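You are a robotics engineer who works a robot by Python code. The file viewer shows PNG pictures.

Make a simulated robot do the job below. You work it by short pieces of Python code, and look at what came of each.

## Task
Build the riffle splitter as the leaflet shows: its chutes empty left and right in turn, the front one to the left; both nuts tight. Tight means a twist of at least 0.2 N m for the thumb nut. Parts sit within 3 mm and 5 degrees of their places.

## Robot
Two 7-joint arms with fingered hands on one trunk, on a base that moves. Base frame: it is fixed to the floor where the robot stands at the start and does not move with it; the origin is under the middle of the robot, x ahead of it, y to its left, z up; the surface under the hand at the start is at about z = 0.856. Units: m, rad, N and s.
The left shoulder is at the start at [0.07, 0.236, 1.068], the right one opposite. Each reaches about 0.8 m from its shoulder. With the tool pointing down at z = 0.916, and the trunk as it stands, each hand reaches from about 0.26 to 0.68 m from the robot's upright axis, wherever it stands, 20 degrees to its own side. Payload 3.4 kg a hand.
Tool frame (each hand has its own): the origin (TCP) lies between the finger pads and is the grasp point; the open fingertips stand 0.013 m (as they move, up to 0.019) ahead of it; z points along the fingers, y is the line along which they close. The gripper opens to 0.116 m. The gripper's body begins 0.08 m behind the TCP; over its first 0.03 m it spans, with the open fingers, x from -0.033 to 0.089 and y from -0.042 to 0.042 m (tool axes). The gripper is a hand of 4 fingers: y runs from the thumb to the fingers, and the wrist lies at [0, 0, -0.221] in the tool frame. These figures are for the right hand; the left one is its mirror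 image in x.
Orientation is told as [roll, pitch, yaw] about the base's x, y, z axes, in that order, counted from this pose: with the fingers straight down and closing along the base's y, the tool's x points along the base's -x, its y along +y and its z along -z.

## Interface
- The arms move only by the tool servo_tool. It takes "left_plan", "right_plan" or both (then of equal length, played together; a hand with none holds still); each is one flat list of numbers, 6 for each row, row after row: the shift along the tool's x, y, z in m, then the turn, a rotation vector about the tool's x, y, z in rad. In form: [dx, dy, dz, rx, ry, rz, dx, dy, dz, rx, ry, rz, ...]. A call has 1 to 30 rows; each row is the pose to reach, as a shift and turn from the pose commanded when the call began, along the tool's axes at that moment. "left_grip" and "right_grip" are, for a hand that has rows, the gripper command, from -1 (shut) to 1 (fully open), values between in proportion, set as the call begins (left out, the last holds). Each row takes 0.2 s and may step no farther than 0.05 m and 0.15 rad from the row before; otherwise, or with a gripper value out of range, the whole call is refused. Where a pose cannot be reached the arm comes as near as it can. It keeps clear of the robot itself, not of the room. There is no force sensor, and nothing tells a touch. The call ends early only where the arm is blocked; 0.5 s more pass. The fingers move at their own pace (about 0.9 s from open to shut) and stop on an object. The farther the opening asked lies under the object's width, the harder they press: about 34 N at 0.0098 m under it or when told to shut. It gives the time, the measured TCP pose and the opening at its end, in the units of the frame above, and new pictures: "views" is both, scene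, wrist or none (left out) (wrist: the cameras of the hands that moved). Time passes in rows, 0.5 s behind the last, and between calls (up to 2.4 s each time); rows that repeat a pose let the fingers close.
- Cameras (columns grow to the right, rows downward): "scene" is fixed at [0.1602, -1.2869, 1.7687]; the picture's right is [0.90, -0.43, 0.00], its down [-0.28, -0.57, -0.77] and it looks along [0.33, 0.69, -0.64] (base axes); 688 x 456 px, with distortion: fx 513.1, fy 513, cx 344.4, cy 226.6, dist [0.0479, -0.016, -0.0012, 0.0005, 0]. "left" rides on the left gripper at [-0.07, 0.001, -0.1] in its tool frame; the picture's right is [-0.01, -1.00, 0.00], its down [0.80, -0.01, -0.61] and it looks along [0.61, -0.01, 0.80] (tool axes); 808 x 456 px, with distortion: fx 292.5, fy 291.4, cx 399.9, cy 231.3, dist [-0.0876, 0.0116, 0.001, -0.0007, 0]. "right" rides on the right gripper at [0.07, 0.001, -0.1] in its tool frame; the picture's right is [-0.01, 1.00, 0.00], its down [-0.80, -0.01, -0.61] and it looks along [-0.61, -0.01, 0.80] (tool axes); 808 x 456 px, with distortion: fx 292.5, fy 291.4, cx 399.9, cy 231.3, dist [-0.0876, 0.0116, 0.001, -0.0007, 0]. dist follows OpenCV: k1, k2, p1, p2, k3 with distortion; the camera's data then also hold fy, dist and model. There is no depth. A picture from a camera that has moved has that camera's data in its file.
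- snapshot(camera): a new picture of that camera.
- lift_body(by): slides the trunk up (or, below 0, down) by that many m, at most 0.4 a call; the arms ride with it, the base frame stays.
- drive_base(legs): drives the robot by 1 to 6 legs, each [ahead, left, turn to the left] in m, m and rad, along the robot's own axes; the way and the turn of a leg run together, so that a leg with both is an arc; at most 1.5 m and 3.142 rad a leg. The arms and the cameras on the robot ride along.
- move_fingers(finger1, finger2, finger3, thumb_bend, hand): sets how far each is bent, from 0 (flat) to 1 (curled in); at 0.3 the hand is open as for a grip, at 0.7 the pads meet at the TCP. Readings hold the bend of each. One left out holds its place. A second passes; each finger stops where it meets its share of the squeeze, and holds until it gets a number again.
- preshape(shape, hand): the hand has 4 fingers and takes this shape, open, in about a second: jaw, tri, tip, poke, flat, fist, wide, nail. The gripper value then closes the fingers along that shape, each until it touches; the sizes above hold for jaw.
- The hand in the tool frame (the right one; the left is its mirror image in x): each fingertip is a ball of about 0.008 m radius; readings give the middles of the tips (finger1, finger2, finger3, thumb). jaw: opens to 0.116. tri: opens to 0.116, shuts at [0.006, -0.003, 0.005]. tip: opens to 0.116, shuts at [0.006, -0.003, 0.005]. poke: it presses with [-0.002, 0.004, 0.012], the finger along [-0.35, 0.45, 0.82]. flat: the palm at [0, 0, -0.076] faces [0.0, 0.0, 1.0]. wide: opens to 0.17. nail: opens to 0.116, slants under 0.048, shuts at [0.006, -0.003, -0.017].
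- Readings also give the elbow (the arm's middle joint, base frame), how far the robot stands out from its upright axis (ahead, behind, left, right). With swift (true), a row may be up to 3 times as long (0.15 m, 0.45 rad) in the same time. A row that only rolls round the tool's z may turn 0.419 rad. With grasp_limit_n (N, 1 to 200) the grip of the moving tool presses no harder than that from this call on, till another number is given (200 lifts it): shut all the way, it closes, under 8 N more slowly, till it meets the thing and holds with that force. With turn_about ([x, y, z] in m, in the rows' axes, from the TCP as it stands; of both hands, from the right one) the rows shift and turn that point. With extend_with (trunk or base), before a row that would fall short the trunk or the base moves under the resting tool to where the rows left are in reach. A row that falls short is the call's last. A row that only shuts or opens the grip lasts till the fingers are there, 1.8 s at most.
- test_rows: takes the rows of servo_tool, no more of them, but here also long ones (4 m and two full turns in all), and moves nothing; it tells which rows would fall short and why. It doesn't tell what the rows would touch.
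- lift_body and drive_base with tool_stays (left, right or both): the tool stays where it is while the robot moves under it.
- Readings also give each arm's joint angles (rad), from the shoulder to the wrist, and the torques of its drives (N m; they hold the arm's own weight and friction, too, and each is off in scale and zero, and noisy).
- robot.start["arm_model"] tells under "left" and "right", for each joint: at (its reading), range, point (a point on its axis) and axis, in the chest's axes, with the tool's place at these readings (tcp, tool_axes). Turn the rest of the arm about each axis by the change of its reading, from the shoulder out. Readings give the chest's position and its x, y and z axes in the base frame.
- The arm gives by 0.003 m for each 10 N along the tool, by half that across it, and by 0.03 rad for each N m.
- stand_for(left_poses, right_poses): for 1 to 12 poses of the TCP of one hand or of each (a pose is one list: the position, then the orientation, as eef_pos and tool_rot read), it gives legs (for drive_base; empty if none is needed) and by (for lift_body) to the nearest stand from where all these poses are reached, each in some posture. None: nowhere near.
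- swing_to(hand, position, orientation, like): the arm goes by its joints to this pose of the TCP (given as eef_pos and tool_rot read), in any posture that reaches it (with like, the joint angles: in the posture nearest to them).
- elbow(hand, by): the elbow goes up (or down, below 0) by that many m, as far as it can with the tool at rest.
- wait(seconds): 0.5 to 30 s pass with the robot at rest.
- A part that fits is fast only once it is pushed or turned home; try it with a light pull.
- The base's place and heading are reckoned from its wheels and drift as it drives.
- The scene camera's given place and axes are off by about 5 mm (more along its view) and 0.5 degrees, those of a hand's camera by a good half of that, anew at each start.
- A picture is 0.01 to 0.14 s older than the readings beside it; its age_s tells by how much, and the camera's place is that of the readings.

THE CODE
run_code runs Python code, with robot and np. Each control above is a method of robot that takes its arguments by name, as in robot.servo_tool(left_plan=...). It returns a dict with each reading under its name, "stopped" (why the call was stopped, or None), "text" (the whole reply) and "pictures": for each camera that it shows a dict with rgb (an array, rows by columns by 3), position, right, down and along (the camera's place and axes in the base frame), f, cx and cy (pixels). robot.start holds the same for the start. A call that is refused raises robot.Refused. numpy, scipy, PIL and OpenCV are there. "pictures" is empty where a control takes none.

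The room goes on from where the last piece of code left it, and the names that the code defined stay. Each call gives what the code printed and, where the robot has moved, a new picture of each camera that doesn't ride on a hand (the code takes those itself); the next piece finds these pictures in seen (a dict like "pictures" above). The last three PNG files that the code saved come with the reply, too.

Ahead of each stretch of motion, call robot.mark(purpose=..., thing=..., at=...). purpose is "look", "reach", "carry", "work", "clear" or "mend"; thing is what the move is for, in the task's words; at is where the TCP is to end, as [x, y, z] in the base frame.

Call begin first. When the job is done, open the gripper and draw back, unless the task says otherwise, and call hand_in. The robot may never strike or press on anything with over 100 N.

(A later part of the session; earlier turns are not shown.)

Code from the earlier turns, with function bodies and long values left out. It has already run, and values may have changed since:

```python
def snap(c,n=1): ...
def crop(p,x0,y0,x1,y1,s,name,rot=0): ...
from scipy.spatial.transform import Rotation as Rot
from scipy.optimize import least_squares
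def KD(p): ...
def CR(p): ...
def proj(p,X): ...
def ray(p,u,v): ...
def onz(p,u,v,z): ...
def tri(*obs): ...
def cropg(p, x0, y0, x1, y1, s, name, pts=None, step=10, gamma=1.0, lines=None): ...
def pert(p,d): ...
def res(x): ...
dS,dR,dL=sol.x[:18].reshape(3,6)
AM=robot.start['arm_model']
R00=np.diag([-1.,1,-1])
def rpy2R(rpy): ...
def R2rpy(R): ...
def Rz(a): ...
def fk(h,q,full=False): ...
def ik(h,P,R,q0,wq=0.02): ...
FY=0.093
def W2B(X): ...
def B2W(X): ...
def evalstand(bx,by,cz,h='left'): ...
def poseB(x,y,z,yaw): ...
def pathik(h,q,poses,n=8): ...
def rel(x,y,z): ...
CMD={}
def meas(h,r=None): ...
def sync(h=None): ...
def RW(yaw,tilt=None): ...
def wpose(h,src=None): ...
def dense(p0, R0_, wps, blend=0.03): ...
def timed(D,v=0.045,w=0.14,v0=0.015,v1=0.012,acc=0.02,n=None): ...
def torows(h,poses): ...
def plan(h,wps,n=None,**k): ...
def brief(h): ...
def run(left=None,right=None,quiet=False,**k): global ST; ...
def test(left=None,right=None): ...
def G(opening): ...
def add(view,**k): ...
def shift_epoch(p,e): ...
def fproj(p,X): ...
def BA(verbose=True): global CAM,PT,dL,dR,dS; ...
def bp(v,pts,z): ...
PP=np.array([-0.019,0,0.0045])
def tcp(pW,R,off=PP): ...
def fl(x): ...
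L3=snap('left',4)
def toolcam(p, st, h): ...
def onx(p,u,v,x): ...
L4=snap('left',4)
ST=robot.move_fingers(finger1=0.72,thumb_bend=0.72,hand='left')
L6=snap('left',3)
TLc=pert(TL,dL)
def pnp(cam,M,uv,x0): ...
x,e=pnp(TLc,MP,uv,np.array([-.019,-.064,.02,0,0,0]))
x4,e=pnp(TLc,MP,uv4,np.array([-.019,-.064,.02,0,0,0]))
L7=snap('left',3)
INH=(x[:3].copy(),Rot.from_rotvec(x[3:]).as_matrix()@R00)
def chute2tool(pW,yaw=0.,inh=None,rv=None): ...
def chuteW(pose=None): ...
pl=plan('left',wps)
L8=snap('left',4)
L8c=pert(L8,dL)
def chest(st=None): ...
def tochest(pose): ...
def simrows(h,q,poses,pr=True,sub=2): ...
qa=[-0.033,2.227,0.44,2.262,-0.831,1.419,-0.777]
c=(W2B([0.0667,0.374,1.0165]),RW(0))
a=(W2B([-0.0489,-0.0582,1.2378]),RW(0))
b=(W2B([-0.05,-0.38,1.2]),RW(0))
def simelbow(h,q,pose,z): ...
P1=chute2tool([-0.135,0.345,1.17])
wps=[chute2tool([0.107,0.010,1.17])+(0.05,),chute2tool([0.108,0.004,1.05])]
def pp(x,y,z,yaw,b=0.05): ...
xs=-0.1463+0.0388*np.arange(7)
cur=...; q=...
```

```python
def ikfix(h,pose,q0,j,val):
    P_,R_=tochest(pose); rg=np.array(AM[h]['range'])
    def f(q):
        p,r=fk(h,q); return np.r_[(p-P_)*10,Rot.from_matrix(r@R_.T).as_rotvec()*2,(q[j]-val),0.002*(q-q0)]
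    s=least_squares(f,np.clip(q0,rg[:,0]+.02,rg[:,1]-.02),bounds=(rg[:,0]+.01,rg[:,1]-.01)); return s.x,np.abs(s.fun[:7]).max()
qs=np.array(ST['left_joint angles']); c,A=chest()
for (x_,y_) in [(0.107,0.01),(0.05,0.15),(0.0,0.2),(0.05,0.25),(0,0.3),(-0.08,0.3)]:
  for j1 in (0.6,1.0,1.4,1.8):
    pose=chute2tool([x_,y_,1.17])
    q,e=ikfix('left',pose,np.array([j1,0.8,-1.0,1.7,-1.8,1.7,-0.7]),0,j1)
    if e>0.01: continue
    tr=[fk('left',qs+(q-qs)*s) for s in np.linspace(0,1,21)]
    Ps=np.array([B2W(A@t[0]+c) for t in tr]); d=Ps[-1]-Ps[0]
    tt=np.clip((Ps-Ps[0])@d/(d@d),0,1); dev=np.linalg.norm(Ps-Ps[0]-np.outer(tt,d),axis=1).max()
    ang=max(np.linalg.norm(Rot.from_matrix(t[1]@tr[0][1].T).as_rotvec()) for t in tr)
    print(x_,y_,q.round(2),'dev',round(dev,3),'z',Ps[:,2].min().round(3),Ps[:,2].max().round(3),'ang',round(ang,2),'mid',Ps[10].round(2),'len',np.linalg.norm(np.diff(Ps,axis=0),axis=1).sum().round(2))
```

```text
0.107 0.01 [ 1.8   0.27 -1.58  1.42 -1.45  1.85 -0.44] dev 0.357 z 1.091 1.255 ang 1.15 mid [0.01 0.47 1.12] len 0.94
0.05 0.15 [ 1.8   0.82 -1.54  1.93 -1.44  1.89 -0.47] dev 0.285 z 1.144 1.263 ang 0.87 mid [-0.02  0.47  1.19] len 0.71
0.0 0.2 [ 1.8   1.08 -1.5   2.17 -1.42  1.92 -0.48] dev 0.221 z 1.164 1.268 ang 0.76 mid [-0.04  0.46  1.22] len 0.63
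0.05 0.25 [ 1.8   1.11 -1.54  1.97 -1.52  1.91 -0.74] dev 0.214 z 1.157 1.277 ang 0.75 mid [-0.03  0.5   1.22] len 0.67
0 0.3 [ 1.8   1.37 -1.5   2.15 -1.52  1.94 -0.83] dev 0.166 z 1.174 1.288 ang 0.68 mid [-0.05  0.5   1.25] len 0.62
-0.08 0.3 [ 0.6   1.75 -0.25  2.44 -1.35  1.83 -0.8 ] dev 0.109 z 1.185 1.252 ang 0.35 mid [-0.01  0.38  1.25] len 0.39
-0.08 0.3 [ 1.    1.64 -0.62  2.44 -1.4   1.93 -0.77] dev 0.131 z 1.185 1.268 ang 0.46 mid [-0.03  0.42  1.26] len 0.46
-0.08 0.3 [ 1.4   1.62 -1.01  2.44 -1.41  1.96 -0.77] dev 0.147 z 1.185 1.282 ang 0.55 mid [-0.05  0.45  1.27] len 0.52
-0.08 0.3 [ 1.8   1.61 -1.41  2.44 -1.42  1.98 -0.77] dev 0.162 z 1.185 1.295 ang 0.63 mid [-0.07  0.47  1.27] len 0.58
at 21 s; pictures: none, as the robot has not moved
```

```python
P1=chute2tool([-0.07,0.30,1.17])
for j1 in (1.0,1.4):
  q,e=ikfix('left',P1,np.array([j1,1.6,-.6,2.4,-1.4,1.9,-0.7]),0,j1); print(q.round(2),e)
  if j1==1.0: qlike=q.copy()
  wps=[chute2tool([0.107,0.010,1.17])+(0.05,),chute2tool([0.108,0.004,1.05])]
  q=simrows('left',q,timed(dense(*P1,wps)))
  cur=wps[-1][:2]
  for k in (12,11,10,7,6,3,2,1,0):
    sx=-0.117+0.018*k
    if k%2==0: rx,ry,yw=xs[k//2],0.554,np.pi-1e-3
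    else: rx,ry,yw=xs[5-k//2],0.374,0
    sy=0.064 if k%2 else -0.064
    w1=[pp(*B2W(cur[0]+cur[1]@PP)[:2],1.09,0),pp(rx,ry,1.09,yw),pp(rx,ry,.985,yw)]
    print(k,end=' '); q=simrows('left',q,timed(dense(*cur,w1)),sub=1); cur=w1[-1][:2]
    w2=[pp(rx,ry,1.185,yw),pp(sx,sy,1.185,0),pp(sx,sy,1.04,0)]
    print('  ',end=' '); q=simrows('left',q,timed(dense(*cur,w2)),sub=1); cur=w2[-1][:2]
```

```text
[ 1.    1.59 -0.63  2.4  -1.43  1.96 -0.77] 2.2925131235247133e-07
[ 1.52  0.26 -1.59  1.45 -1.69  1.73 -0.4 ] maxerr 0.0013 0.012 elbow [ 0.34  0.28 -0.01]
12 [ 1.28  1.11 -1.46  0.93 -1.58  1.38  1.38] maxerr 0.0001 0.001 elbow [ 0.21  0.47 -0.04]
   [ 1.46  0.01 -1.56  1.23 -1.68  1.54 -0.35] maxerr 0.0001 0.001 elbow [ 0.34  0.21 -0.03]
11 [ 1.29  2.01 -1.78  2.48 -1.85  1.21 -1.07] maxerr 0.0169 0.093 elbow [-0.02  0.49  0.02]
   [ 1.42  0.48 -1.52  1.7  -1.71  1.57 -0.36] maxerr 0.0151 0.082 elbow [ 0.32  0.34 -0.04]
10 [ 1.25  1.29 -1.47  1.18 -1.57  1.35  1.46] maxerr 0.0001 0.0 elbow [ 0.17  0.49 -0.03]
   [ 1.44  0.06 -1.55  1.41 -1.7   1.56 -0.22] maxerr 0.0001 0.001 elbow [ 0.34  0.22 -0.04]
7 [ 1.27  1.74 -1.65  2.3  -1.79  1.25 -0.98] maxerr 0.0001 0.001 elbow [0.05 0.51 0.  ]
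   [ 1.44  0.57 -1.58  2.   -1.7   1.55 -0.14] maxerr 0.0001 0.001 elbow [ 0.31  0.36 -0.03]
6 [ 1.34  1.58 -1.64  1.54 -1.56  1.27  1.52] maxerr 0.0001 0.0 elbow [ 0.09  0.51 -0.01]
   [ 1.46  0.11 -1.6   1.71 -1.68  1.54  0.02] maxerr 0.0001 0.001 elbow [ 0.34  0.24 -0.03]
3 [ 1.33  1.48 -1.63  2.02 -1.73  1.31 -1.01] maxerr 0.0001 0.001 elbow [ 0.12  0.5  -0.01]
   [ 1.51  0.6  -1.67  2.26 -1.69  1.5   0.09] maxerr 0.0001 0.001 elbow [ 0.31  0.37 -0.02]
2 [ 1.5   1.86 -1.82  1.79 -1.62  1.26  1.51] maxerr 0.0016 0.009 elbow [ 0.02  0.51 -0.  ]
   [ 1.54  0.09 -1.68  1.93 -1.64  1.48  0.27] maxerr 0.0001 0.0 elbow [ 0.34  0.23 -0.01]
1 [ 1.43  1.35 -1.71  1.87 -1.68  1.31 -1.04] maxerr 0.0001 0.001 elbow [ 0.15  0.5  -0.02]
   [ 1.63  0.57 -1.78  2.37 -1.67  1.42  0.23] maxerr 0.0001 0.001 elbow [0.31 0.36 0.01]
0 [ 1.65  2.01 -1.93  1.89 -1.69  1.32  1.47] maxerr 0.0184 0.101 elbow [-0.02  0.49 -0.02]
   [ 1.6   0.06 -1.72  2.02 -1.61  1.42  0.39] maxerr 0.0133 0.063 elbow [0.34 0.22 0.  ]
[ 1.4   1.58 -1.02  2.4  -1.43  1.97 -0.77] 1.689481495370515e-06
[ 1.52  0.26 -1.59  1.45 -1.69  1.72 -0.4 ] maxerr 0.0004 0.004 elbow [ 0.34  0.28 -0.01]
12 [ 1.28  1.11 -1.46  0.93 -1.58  1.38  1.38] maxerr 0.0001 0.001 elbow [ 0.21  0.47 -0.04]
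   [ 1.46  0.01 -1.56  1.23 -1.68  1.54 -0.35] maxerr 0.0001 0.001 elbow [ 0.34  0.21 -0.03]
11 [ 1.29  2.01 -1.78  2.48 -1.85  1.21 -1.07] maxerr 0.0169 0.093 elbow [-0.02  0.49  0.02]
   [ 1.42  0.48 -1.52  1.7  -1.71  1.57 -0.36] maxerr 0.0151 0.082 elbow [ 0.32  0.34 -0.04]
10 [ 1.25  1.29 -1.47  1.18 -1.57  1.35  1.46] maxerr 0.0001 0.0 elbow [ 0.17  0.49 -0.03]
   [ 1.44  0.06 -1.55  1.41 -1.7   1.56 -0.22] maxerr 0.0001 0.001 elbow [ 0.34  0.22 -0.04]
7 [ 1.27  1.74 -1.65  2.3  -1.79  1.25 -0.98] maxerr 0.0001 0.001 elbow [0.05 0.51 0.  ]
   [ 1.44  0.57 -1.58  2.   -1.7   1.55 -0.14] maxerr 0.0001 0.001 elbow [ 0.31  0.36 -0.03]
6 [ 1.34  1.58 -1.64  1.54 -1.56  1.27  1.52] maxerr 0.0001 0.0 elbow [ 0.09  0.51 -0.01]
   [ 1.46  0.11 -1.6   1.71 -1.68  1.54  0.02] maxerr 0.0001 0.001 elbow [ 0.34  0.24 -0.03]
3 [ 1.33  1.48 -1.63  2.02 -1.73  1.31 -1.01] maxerr 0.0001 0.001 elbow [ 0.12  0.5  -0.01]
   [ 1.52  0.6  -1.67  2.26 -1.69  1.5   0.09] maxerr 0.0001 0.001 elbow [ 0.31  0.37 -0.02]
2 [ 1.51  1.86 -1.82  1.79 -1.62  1.26  1.51] maxerr 0.0016 0.009 elbow [ 0.02  0.51 -0.  ]
   [ 1.54  0.09 -1.68  1.93 -1.64  1.48  0.27] maxerr 0.0001 0.0 elbow [ 0.34  0.23 -0.01]
1 [ 1.43  1.35 -1.71  1.87 -1.68  1.31 -1.04] maxerr 0.0001 0.001 elbow [ 0.15  0.5  -0.02]
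   [ 1.63  0.57 -1.78  2.37 -1.67  1.41  0.23] maxerr 0.0001 0.001 elbow [0.31 0.36 0.01]
0 [ 1.65  2.01 -1.93  1.89 -1.69  1.32  1.47] maxerr 0.0184 0.101 elbow [-0.02  0.49 -0.02]
   [ 1.6   0.06 -1.72  2.02 -1.61  1.42  0.39] maxerr 0.0133 0.063 elbow [0.34 0.22 0.  ]
at 21 s; pictures: none, as the robot has not moved
```

```python
_run=run
def run(left=None,right=None,check=True,**k):
    if check:
        kw={h+'_plan':torows(h,ps[:30]) for h,ps in(('left',left),('right',right)) if ps}
        t=robot.test_rows(**kw)['text']
        if 'every row is in reach' not in t: raise RuntimeError(t)
    r=_run(left,right,**k)
    if r['stopped'] or 'out of reach' in r['text']:
        print(r['text']); sync(); raise RuntimeError('stopped')
    return r
robot.mark(purpose='mend',thing='chute',at=fl(P1[0]))
ST=robot.swing_to(hand='left',position=fl(P1[0]),orientation=fl(R2rpy(P1[1])),like=fl(qlike))
CMD['left']=P1; brief('left')
L9=snap('left',2); cropg(pert(L9,dL),0,0,808,456,2,'a.png',step=50,gamma=0.8)
```

```text
t=24.1 left W [-0.0881  0.3522  1.1846] [ 0.203  0.005 -0.011] err [ 0.1 -1.  -0.6] open 0.007 q [0.853, 1.59, -0.469, 2.409, -1.415, 1.967, -0.77] stopped None
at 24 s; pictures: scene, a.png
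```

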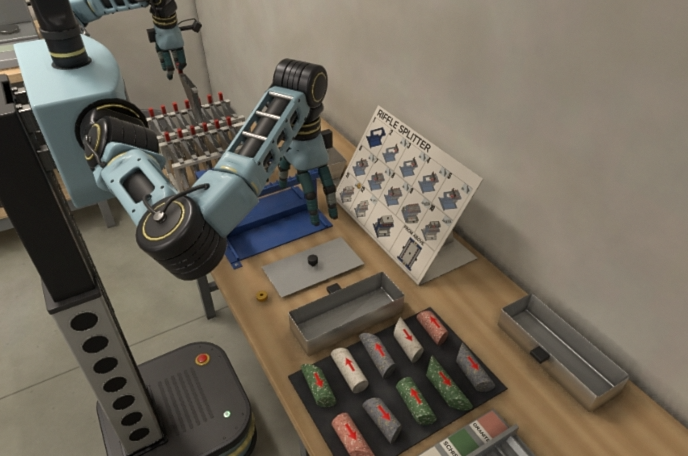

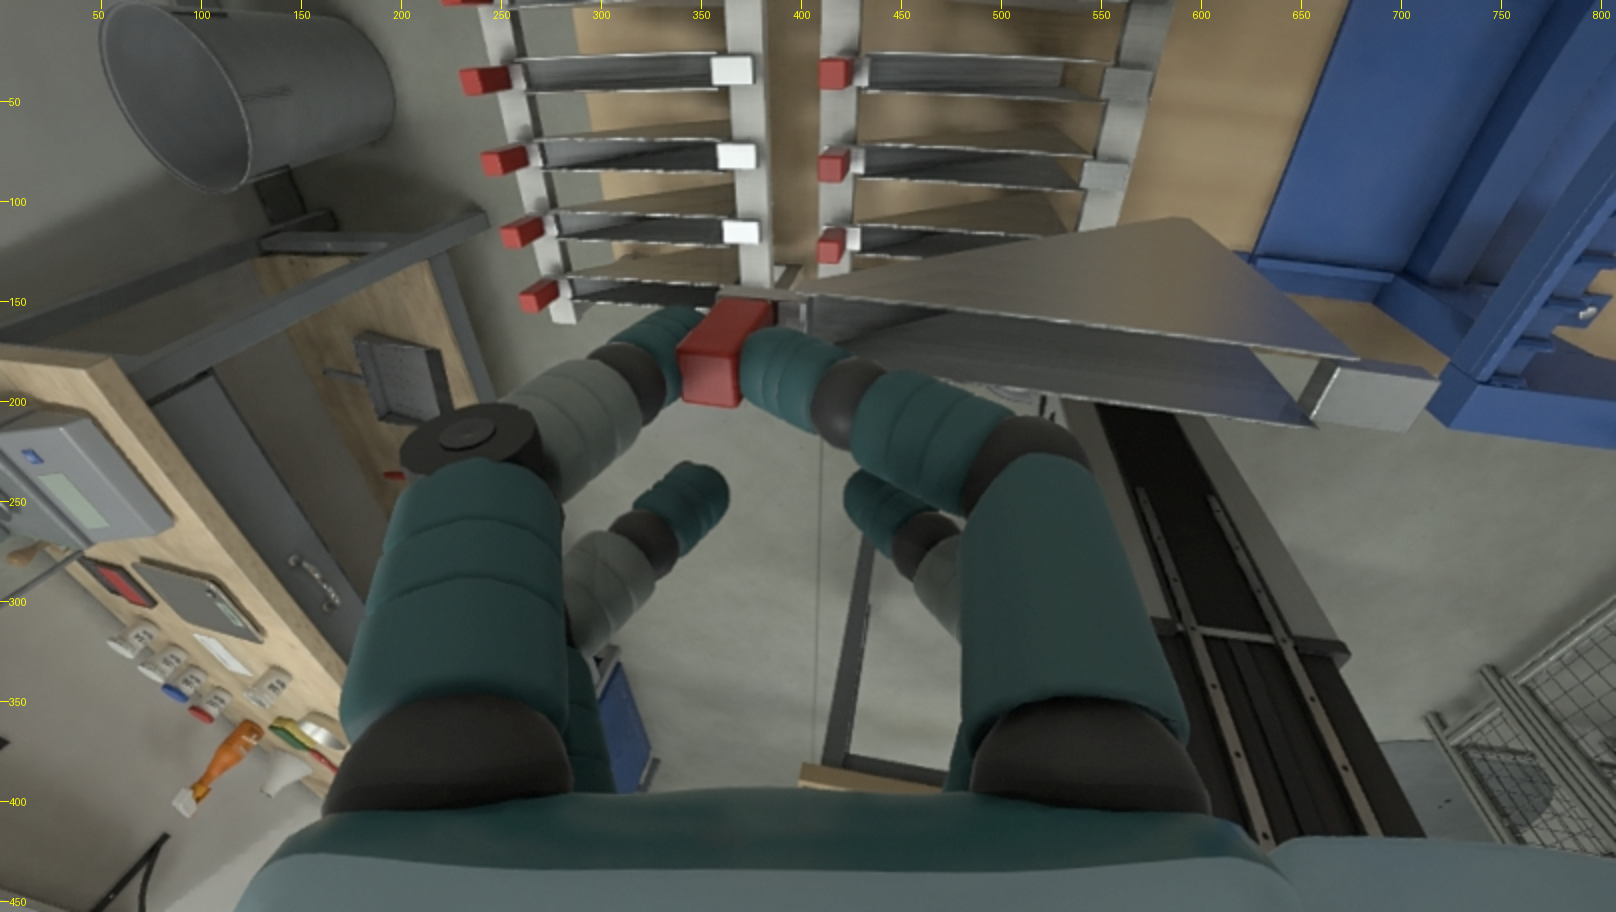

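```python
from scipy.ndimage import map_coordinates, gaussian_filter
def chute_edges(s):
    a=.006; E=[]
    t=[(s*a,.0703,.0255),(s*a,.0583,.0255),(-s*a,.0583,.0255),(-s*a,.0703,.0255)]
    E+=[(t[i],t[(i+1)%4],5) for i in range(4)]
    l=[(s*a,-.053,0),(s*a,-.073,0),(-s*a,-.073,0),(-s*a,-.053,0)]
    E+=[(l[i],l[(i+1)%4],7) for i in range(4)]
    w=s*.0085
    E+=[((s*.008,.0545,0),(s*.008,-.0555,0),16),((w,.0545,-.004),(w,-.0474,-.102),14),((w,-.0555,-.102),(w,-.0555,0),14),((-w,-.015,0),(-w,-.0555,0),6)]
    E+=[((s*a,.0703,0),(s*a,.0583,0),4)]
    return E
def samp(E):
    Pp=[];D=[]
    for a,b,n in E:
        a=np.array(a);b=np.array(b)
        for f in (np.arange(n)+0.7)/(n+0.4): Pp.append(a+(b-a)*f); D.append((b-a)/np.linalg.norm(b-a))
    return np.array(Pp),np.array(D)
def edgefit(img,projf,Pp,D,x0,prior=None,ranges=(6,4,2.5,1.5),thr=3.0):
    # projf(x,pts)->uv
    im=[gaussian_filter(np.sqrt(img[...,c].astype(float)+4)*16,0.6) for c in range(3)]
    x=np.array(x0,float)
    for rg in ranges:
        uv=projf(x,Pp); t=projf(x,Pp+D*1e-3)-uv; t/=np.linalg.norm(t,axis=1)[:,None]; n=np.c_[-t[:,1],t[:,0]]
        ss=np.arange(-rg-.5,rg+.51,.25); pr=[]
        for c in range(3):
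            acc=0
            for o in(-1,0,1):
                q=uv[:,None,:]+n[:,None,:]*ss[None,:,None]+t[:,None,:]*o
                acc=acc+map_coordinates(im[c],[q[...,1],q[...,0]],order=1,mode='nearest')/3
            pr.append(acc)
        pr=np.array(pr); g=np.linalg.norm(pr[:,:,4:]-pr[:,:,:-4],axis=0); sg=ss[2:-2]
        sc=g*np.exp(-0.5*(sg/(rg*0.8))**2); k=sc.argmax(1); i=np.arange(len(k))
        for _ in range(4):
            kk=np.clip(k,1,len(sg)-2); k=kk+np.argmax(np.c_[g[i,kk-1],g[i,kk],g[i,kk+1]],1)-1
        gm=g[i,k]; ok=(gm>thr)&(k>0)&(k<len(sg)-1)&(uv[:,0]>3)&(uv[:,0]<804)&(uv[:,1]>3)&(uv[:,1]<452)
        tg=uv+n*sg[k][:,None]; w=np.clip(gm/12,0.3,1)*ok
        def f(x):
            r=((projf(x,Pp)-tg)*n).sum(1)*w/0.5
            return r if prior is None else np.r_[r,prior(x)]
        x=least_squares(f,x,loss='cauchy').x
    e=((projf(x,Pp)-tg)*n).sum(1)
    return x,float(np.mean(ok&(np.abs(e)<0.8))),e,ok
def fit_inhand(p,x0,base=R00,multi=False):
    s=np.sign((base.T@np.array([-1,0,0]))[0]); Pp,D=samp(chute_edges(s))
    pf=lambda x,P_:fproj(TLc,Rot.from_rotvec(x[3:]).apply(P_@base.T)+x[:3])
    best=None; piv=base@np.array([0,.064,.014])
    for dp,dy in ([(a,b) for a in (0,-.03,.03,-.06,.06,-.1,.1) for b in (0,-.002,.002)] if multi else [(0,0)]):
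        Rn=Rot.from_rotvec([dp,0,0])*Rot.from_rotvec(x0[3:]); xi=np.r_[x0[:3]+Rot.from_rotvec(x0[3:]).apply(piv)-Rn.apply(piv)+[0,dy,0],Rn.as_rotvec()]
        r=edgefit(p['avg'],pf,Pp,D,xi)
        if best is None or r[1]>best[1]: best=r
    x=best[0]
    return x,best[1],(x[:3].copy(),Rot.from_rotvec(x[3:]).as_matrix()@base)
def chute_lines_tool(inh):
    s=np.sign((inh[1].T@np.array([-1,0,0]))[0])
    return [(inh[1]@np.array(a)+inh[0],inh[1]@np.array(b)+inh[0]) for a,b,n in chute_edges(s)]
def show_inh(p,inh,name,box=(320,80,750,240),s=3.3):
    q=dict(TLc); q['rgb']=p['rgb']; cropg(q,*box,s,name,gamma=0.8,lines=chute_lines_tool(inh),step=20)
for nm,p,x0 in(('L4',L4,x4),('L6',L6,x),('L7',L7,x),('L8',L8,x),('L9',L9,x)):
    xx,sc,inh=fit_inhand(p,x0,multi=True); print(nm,xx[:3]*1000,np.degrees(xx[3:]),sc)
xh=xx; INH=inh
show_inh(L9,inh,'a.png')
```

```text
L4 [-18.0199 -64.0344  19.1531] [ 0.8059 -0.2309 -0.7375] 0.8431372549019608
L6 [-18.5558 -55.2915   4.4132] [11.986   0.0438 -0.472 ] 0.8235294117647058
L7 [-18.4882 -55.3661   4.5358] [12.0445  0.0666 -0.5105] 0.8333333333333334
L8 [-18.2755 -54.9606   3.144 ] [13.1116  0.0074 -0.2617] 0.8823529411764706
L9 [-18.8892 -52.8051   1.9561] [13.4794  0.4191 -0.3989] 0.8333333333333334
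at 24 s; pictures: a.png
```

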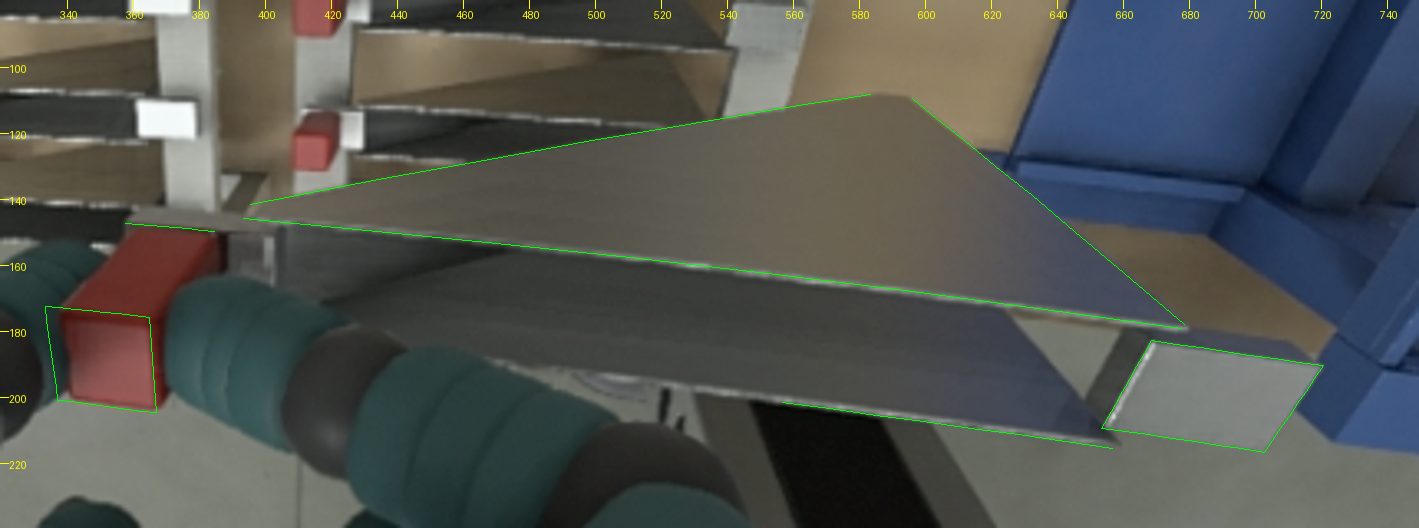

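```python
CP0=dict(ta=.0058,ty1=.070,ty0=.0584,th=.0255,la=.006,ly0=-.053,ly1=-.073,w=.0085,wt=.008,wz=0.,wy1=.0545,wy0=-.0555,sz=-.004,by=-.0474,bz=-.102)
CP=dict(CP0)
def chute_edges(s,c=None):
    c=CP if c is None else c; E=[]; a=c['ta']
    t=[(s*a,c['ty1'],c['th']),(s*a,c['ty0'],c['th']),(-s*a,c['ty0'],c['th']),(-s*a,c['ty1'],c['th'])]
    E+=[(t[i],t[(i+1)%4],5) for i in range(4)]; a=c['la']
    l=[(s*a,c['ly0'],0),(s*a,c['ly1'],0),(-s*a,c['ly1'],0),(-s*a,c['ly0'],0)]
    E+=[(l[i],l[(i+1)%4],7) for i in range(4)]
    w=s*c['w']
    E+=[((s*c['wt'],c['wy1'],c['wz']),(s*c['wt'],c['wy0'],c['wz']),12),((w,c['wy1'],c['sz']),(w,c['by'],c['bz']),14),((w,c['wy0'],c['bz']),(w,c['wy0'],c['wz']),14),((-w,-.015,c['wz']),(-w,c['wy0'],c['wz']),6)]
    E+=[((s*c['ta'],c['ty1'],0),(s*c['ta'],c['ty0'],0),4),((-w,c['wy0'],-.002),(-w,c['wy0'],-.022),5)]
    return E
def corr(img,uv,t,rg=2.5):
    im=[gaussian_filter(np.sqrt(img[...,c].astype(float)+4)*16,0.6) for c in range(3)]
    t=t/np.linalg.norm(t,axis=1)[:,None]; n=np.c_[-t[:,1],t[:,0]]; ss=np.arange(-rg-.5,rg+.51,.25)
    pr=np.array([sum(map_coordinates(im[c],[(q:=uv[:,None,:]+n[:,None,:]*ss[None,:,None]+t[:,None,:]*o)[...,1],q[...,0]],order=1,mode='nearest') for o in(-1,0,1))/3 for c in range(3)])
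    g=np.linalg.norm(pr[:,:,4:]-pr[:,:,:-4],axis=0); sg=ss[2:-2]; k=(g*np.exp(-0.5*(sg/rg)**2)).argmax(1); gm=g[np.arange(len(k)),k]
    return uv+n*sg[k][:,None],n,np.clip(gm/12,0.3,1)*((gm>3)&(k>0)&(k<len(sg)-1))
ims=[L3,L4,L6,L8,L9]
P_,R_=W2B([0.0868,0.3098,0.9692]),Rz(FY)
x3=np.r_[x4[:3]+[-0.0035,0.002,0.029],0,0,0]
xs_=[fit_inhand(p,x0,multi=True)[0] for p,x0 in zip(ims,[x3,x4,x,xh,xh])]
keys=list(CP0); z=np.r_[[CP0[k] for k in keys],np.ravel(xs_)]
pf=lambda x,P_:fproj(TLc,Rot.from_rotvec(x[3:]).apply(P_@R00.T)+x[:3])
for rg in(5,3,2,2):
    c=dict(zip(keys,z)); Pp,D=samp(chute_edges(1,c)); cs_=[]
    for i,p in enumerate(ims):
        xi=z[len(keys)+6*i:][:6]; uv=pf(xi,Pp); cs_.append(corr(p['avg'],uv,pf(xi,Pp+D*1e-3)-uv,rg))
    def f(z):
        c=dict(zip(keys,z)); Pp,D=samp(chute_edges(1,c)); r=[]
        for i,(tg,n,w) in enumerate(cs_): r.append(((pf(z[len(keys)+6*i:][:6],Pp)-tg)*n).sum(1)*w/0.5)
        r.append([(c[k]-CP0[k])/(0.002 if k in('bz','by','sz') else 0.0007) for k in keys])
        r.append([((c['ty1']+c['ty0']-c['ly0']-c['ly1'])/2-0.1274)/0.0001,(c['ty1']+c['ty0']-0.1284)/0.0001])
        return np.concatenate(r)
    s_=least_squares(f,z,loss='cauchy'); z=s_.x
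CP=dict(zip(keys,z)); print({k:round(v*1000,1) for k,v in CP.items()},np.median(np.abs(s_.fun)))
for p,xi in zip(ims,z[len(keys):].reshape(-1,6)):
    xx,sc,inh=fit_inhand(p,xi); print(xx[:3]*1000,np.degrees(xx[3:]),sc)
xh=xx; INH=inh; show_inh(L9,inh,'a.png')
```

```text
{'ta': np.float64(5.3), 'ty1': np.float64(70.1), 'ty0': np.float64(58.3), 'th': np.float64(29.4), 'la': np.float64(5.9), 'ly0': np.float64(-53.2), 'ly1': np.float64(-73.2), 'w': np.float64(8.2), 'wt': np.float64(7.7), 'wz': np.float64(0.9), 'wy1': np.float64(54.6), 'wy0': np.float64(-56.8), 'sz': np.float64(-5.8), 'by': np.float64(-46.9), 'bz': np.float64(-110.7)} 0.3464110830833841
[-21.3773 -62.4018  51.0824] [ 1.6432  0.942  -0.901 ] 0.8349514563106796
[-17.5835 -64.661   21.2418] [ 2.0606  0.9319 -1.0488] 0.9029126213592233
[-17.7491 -56.5714   6.7353] [13.1887  0.8196 -0.6094] 0.941747572815534
[-17.7663 -56.0562   5.25  ] [14.3112  1.0038 -0.2688] 0.8932038834951457
[-18.1983 -54.0654   4.1678] [14.6551  1.2494 -0.4556] 0.883495145631068
at 24 s; pictures: a.png
```

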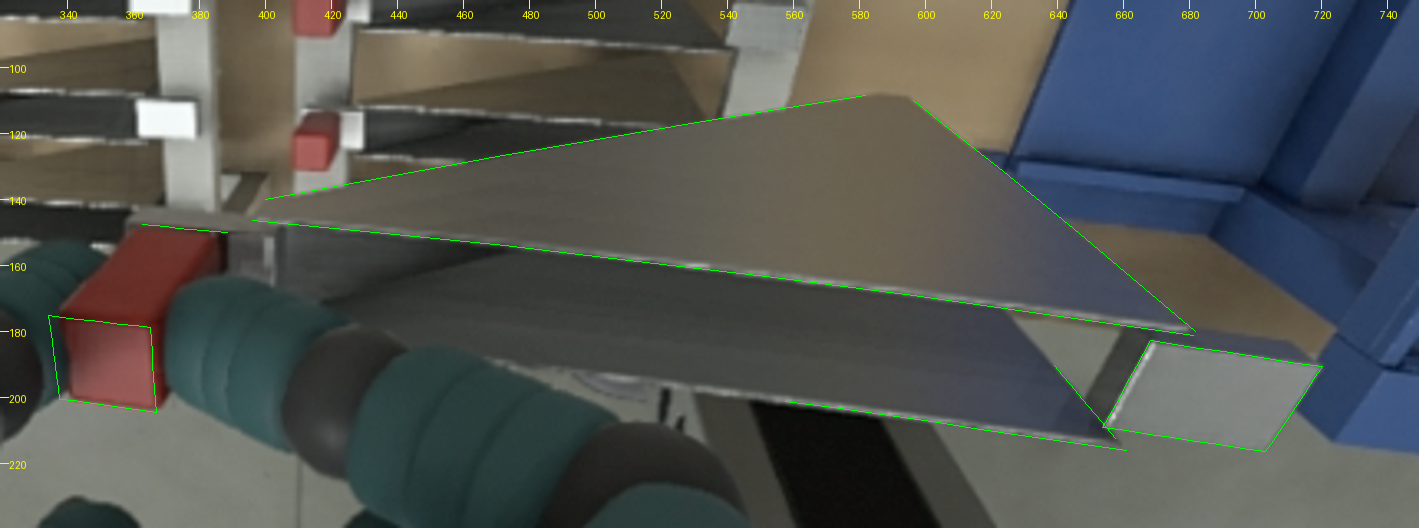

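```python
CP=dict(CP0)
xh,sc,INH=fit_inhand(L9,np.r_[-.0188,-.053,.0025,np.radians([13.2,.3,-.4])]); print(xh[:3]*1000,np.degrees(xh[3:]),sc)
wps=[chute2tool([0.107,0.012,1.17])+(0.05,),chute2tool([0.108,0.005,1.052])]
robot.mark(purpose='carry',thing='chute',at=fl(wps[-1][0]))
run(plan('left',wps))
L10=snap('left',4); L10c=pert(L10,dL)
xh,sc,INH=fit_inhand(L10,xh); print(xh[:3]*1000,np.degrees(xh[3:]),sc,chuteW())
ZT=1.027
def frame_lines(ks):
    L=[]
    for sy in(1,-1):
        for k in ks: L.append(([-.126+.018*k,sy*.057,ZT],[-.126+.018*k,sy*.0735,ZT]))
        L.append(([-.1265,sy*.0735,ZT],[.1265,sy*.0735,ZT])); L.append(([-.15,sy*.0778,ZT],[.15,sy*.0778,ZT]))
    for x_ in(-.15,-.1265,.1265,.15): L.append(([x_,-.0778,ZT],[x_,.0778,ZT]))
    return [(W2B(a),W2B(b)) for a,b in L]
cropg(L10c,300,30,780,330,3.3,'a.png',gamma=0.7,step=20)
cropg(L10c,300,30,780,330,3.3,'b.png',gamma=0.7,step=20,lines=frame_lines(range(8,15)))
```

```text
[-18.9375 -52.8509   1.9039] [13.384   0.4436 -0.3566] 0.7961165048543689
t=28.0 left W [0.0913 0.0572 1.0657] [ 0.237 -0.007 -0.007] err [ 2.   1.1 -0.3] open 0.007 q [1.712, 0.225, -1.822, 1.447, -1.501, 1.587, -0.382] stopped None
[-18.3416 -53.6389   2.7822] [14.2325 -0.1208 -0.5742] 0.6504854368932039 (array([0.1094, 0.0056, 1.0505]), array([-0.6583, -0.5853,  0.1545]))
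at 28 s; pictures: scene, a.png, b.png
```

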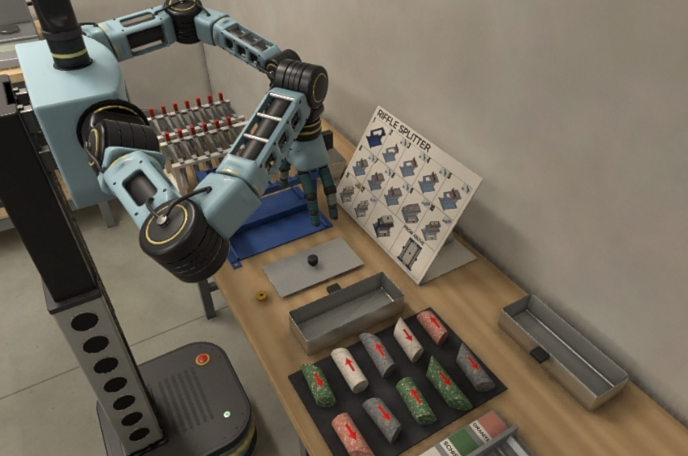

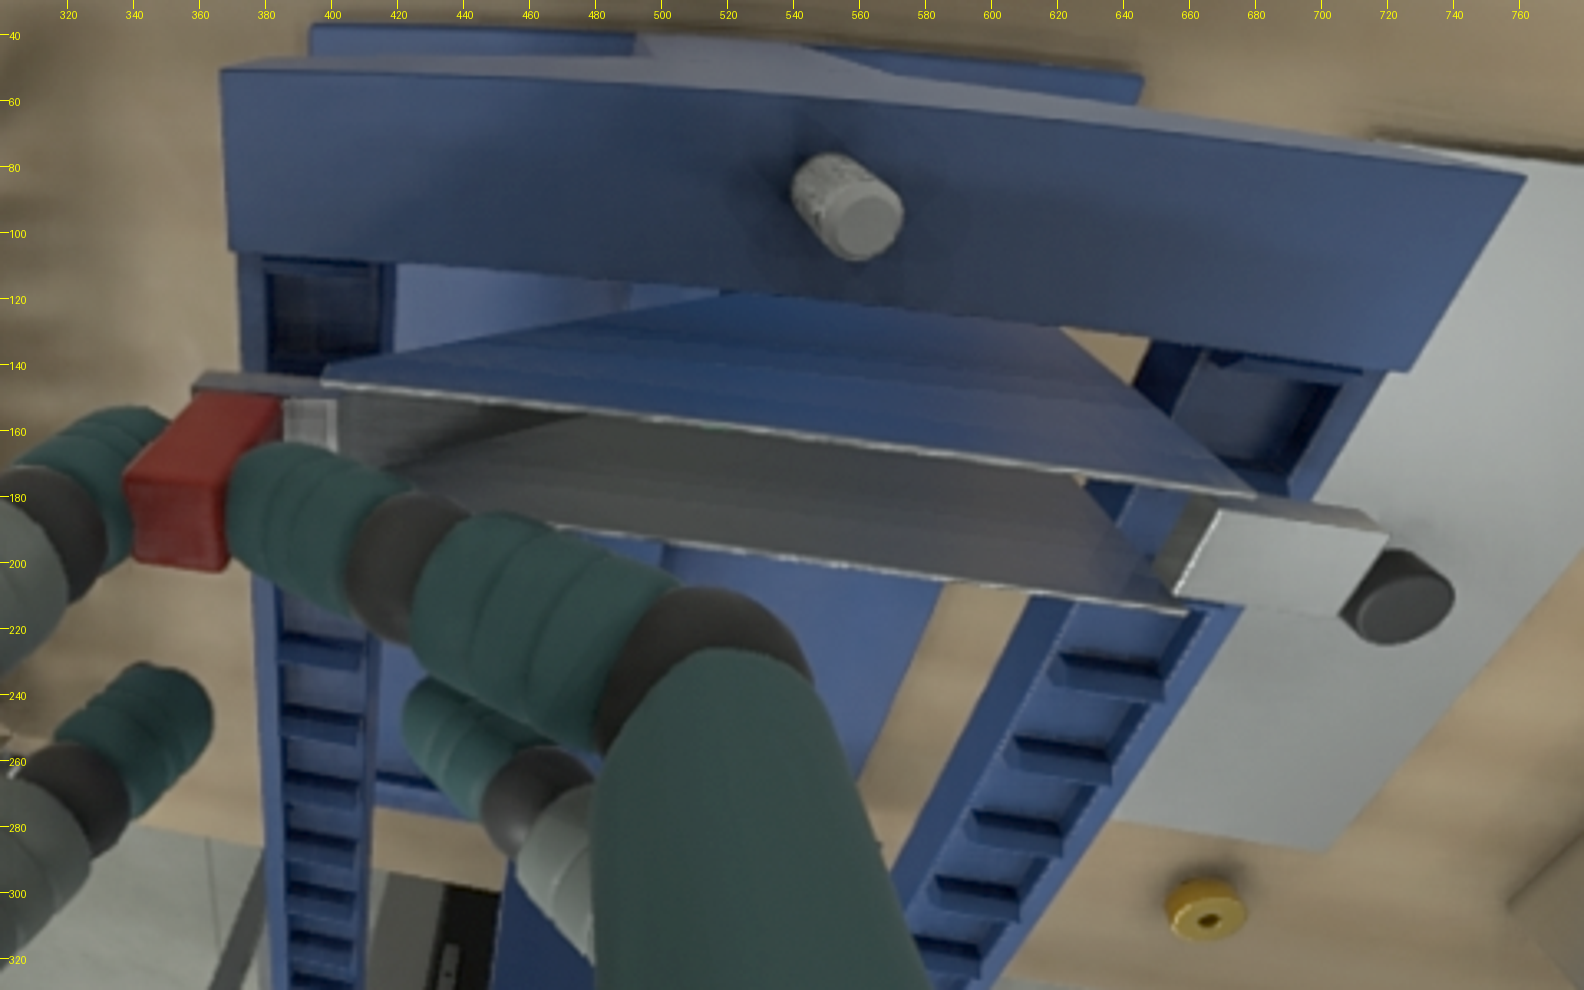

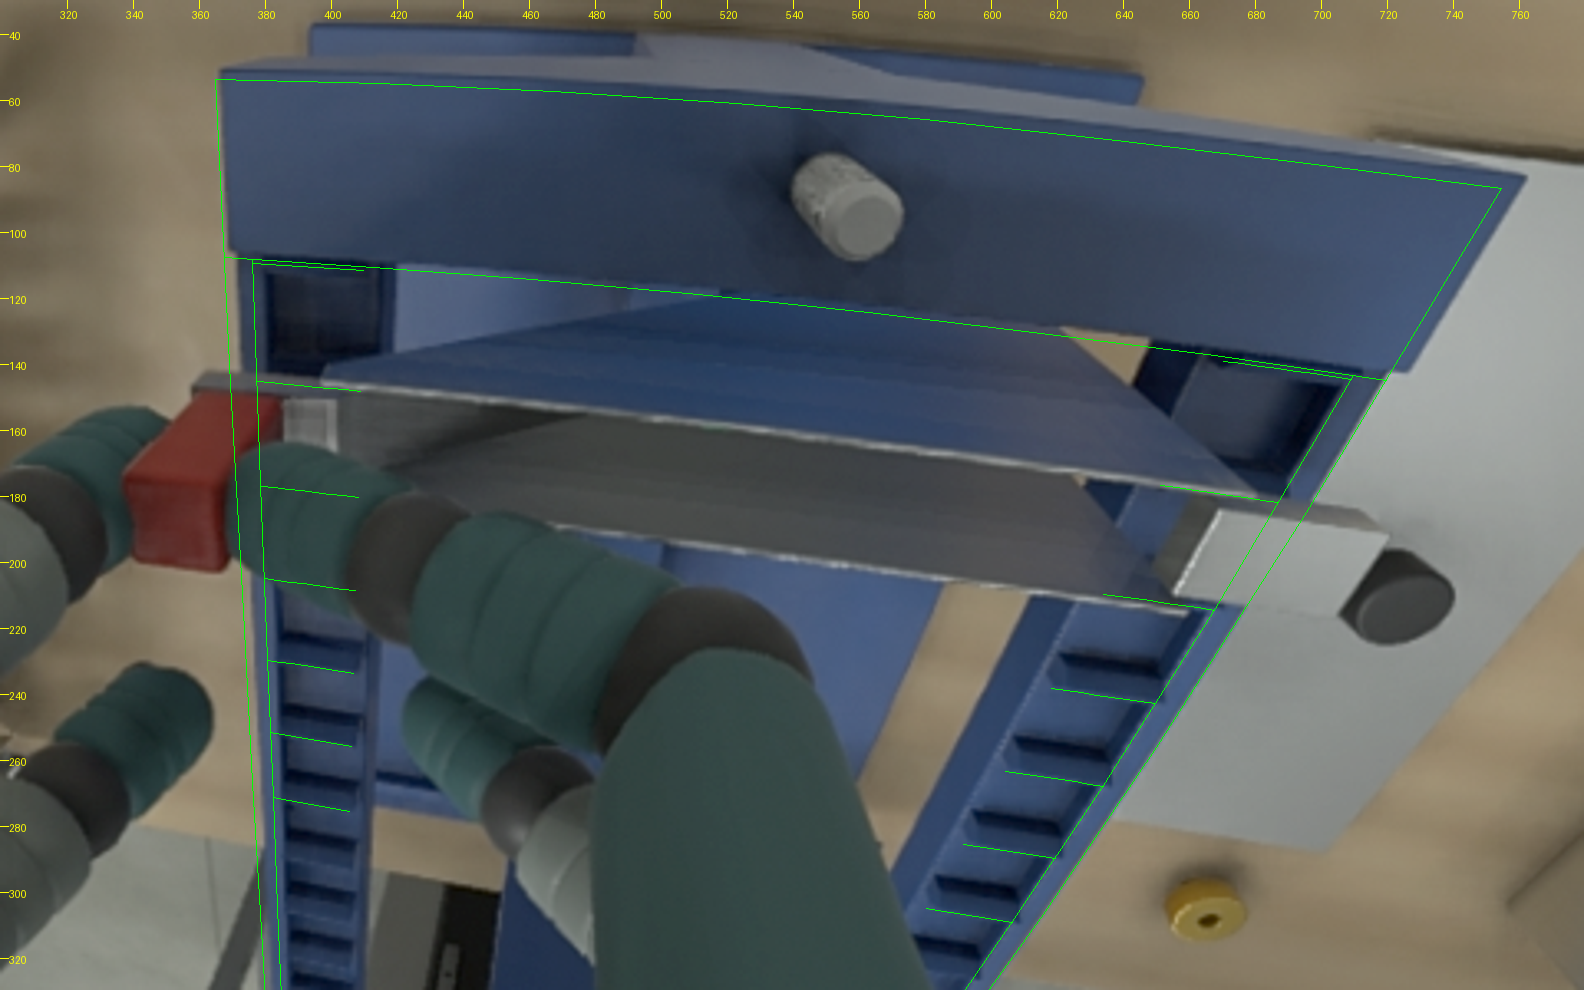

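```python
cropg(L10c,560,120,740,330,6,'a.png',gamma=0.55,step=10)
cropg(L10c,350,90,440,330,5.5,'b.png',gamma=0.5,step=10)
L8c=pert(L8,dL)
cropg(L8c,530,15,795,185,6,'c.png',gamma=0.6,step=10)
```

```text
at 28 s; pictures: a.png, b.png, c.png
```

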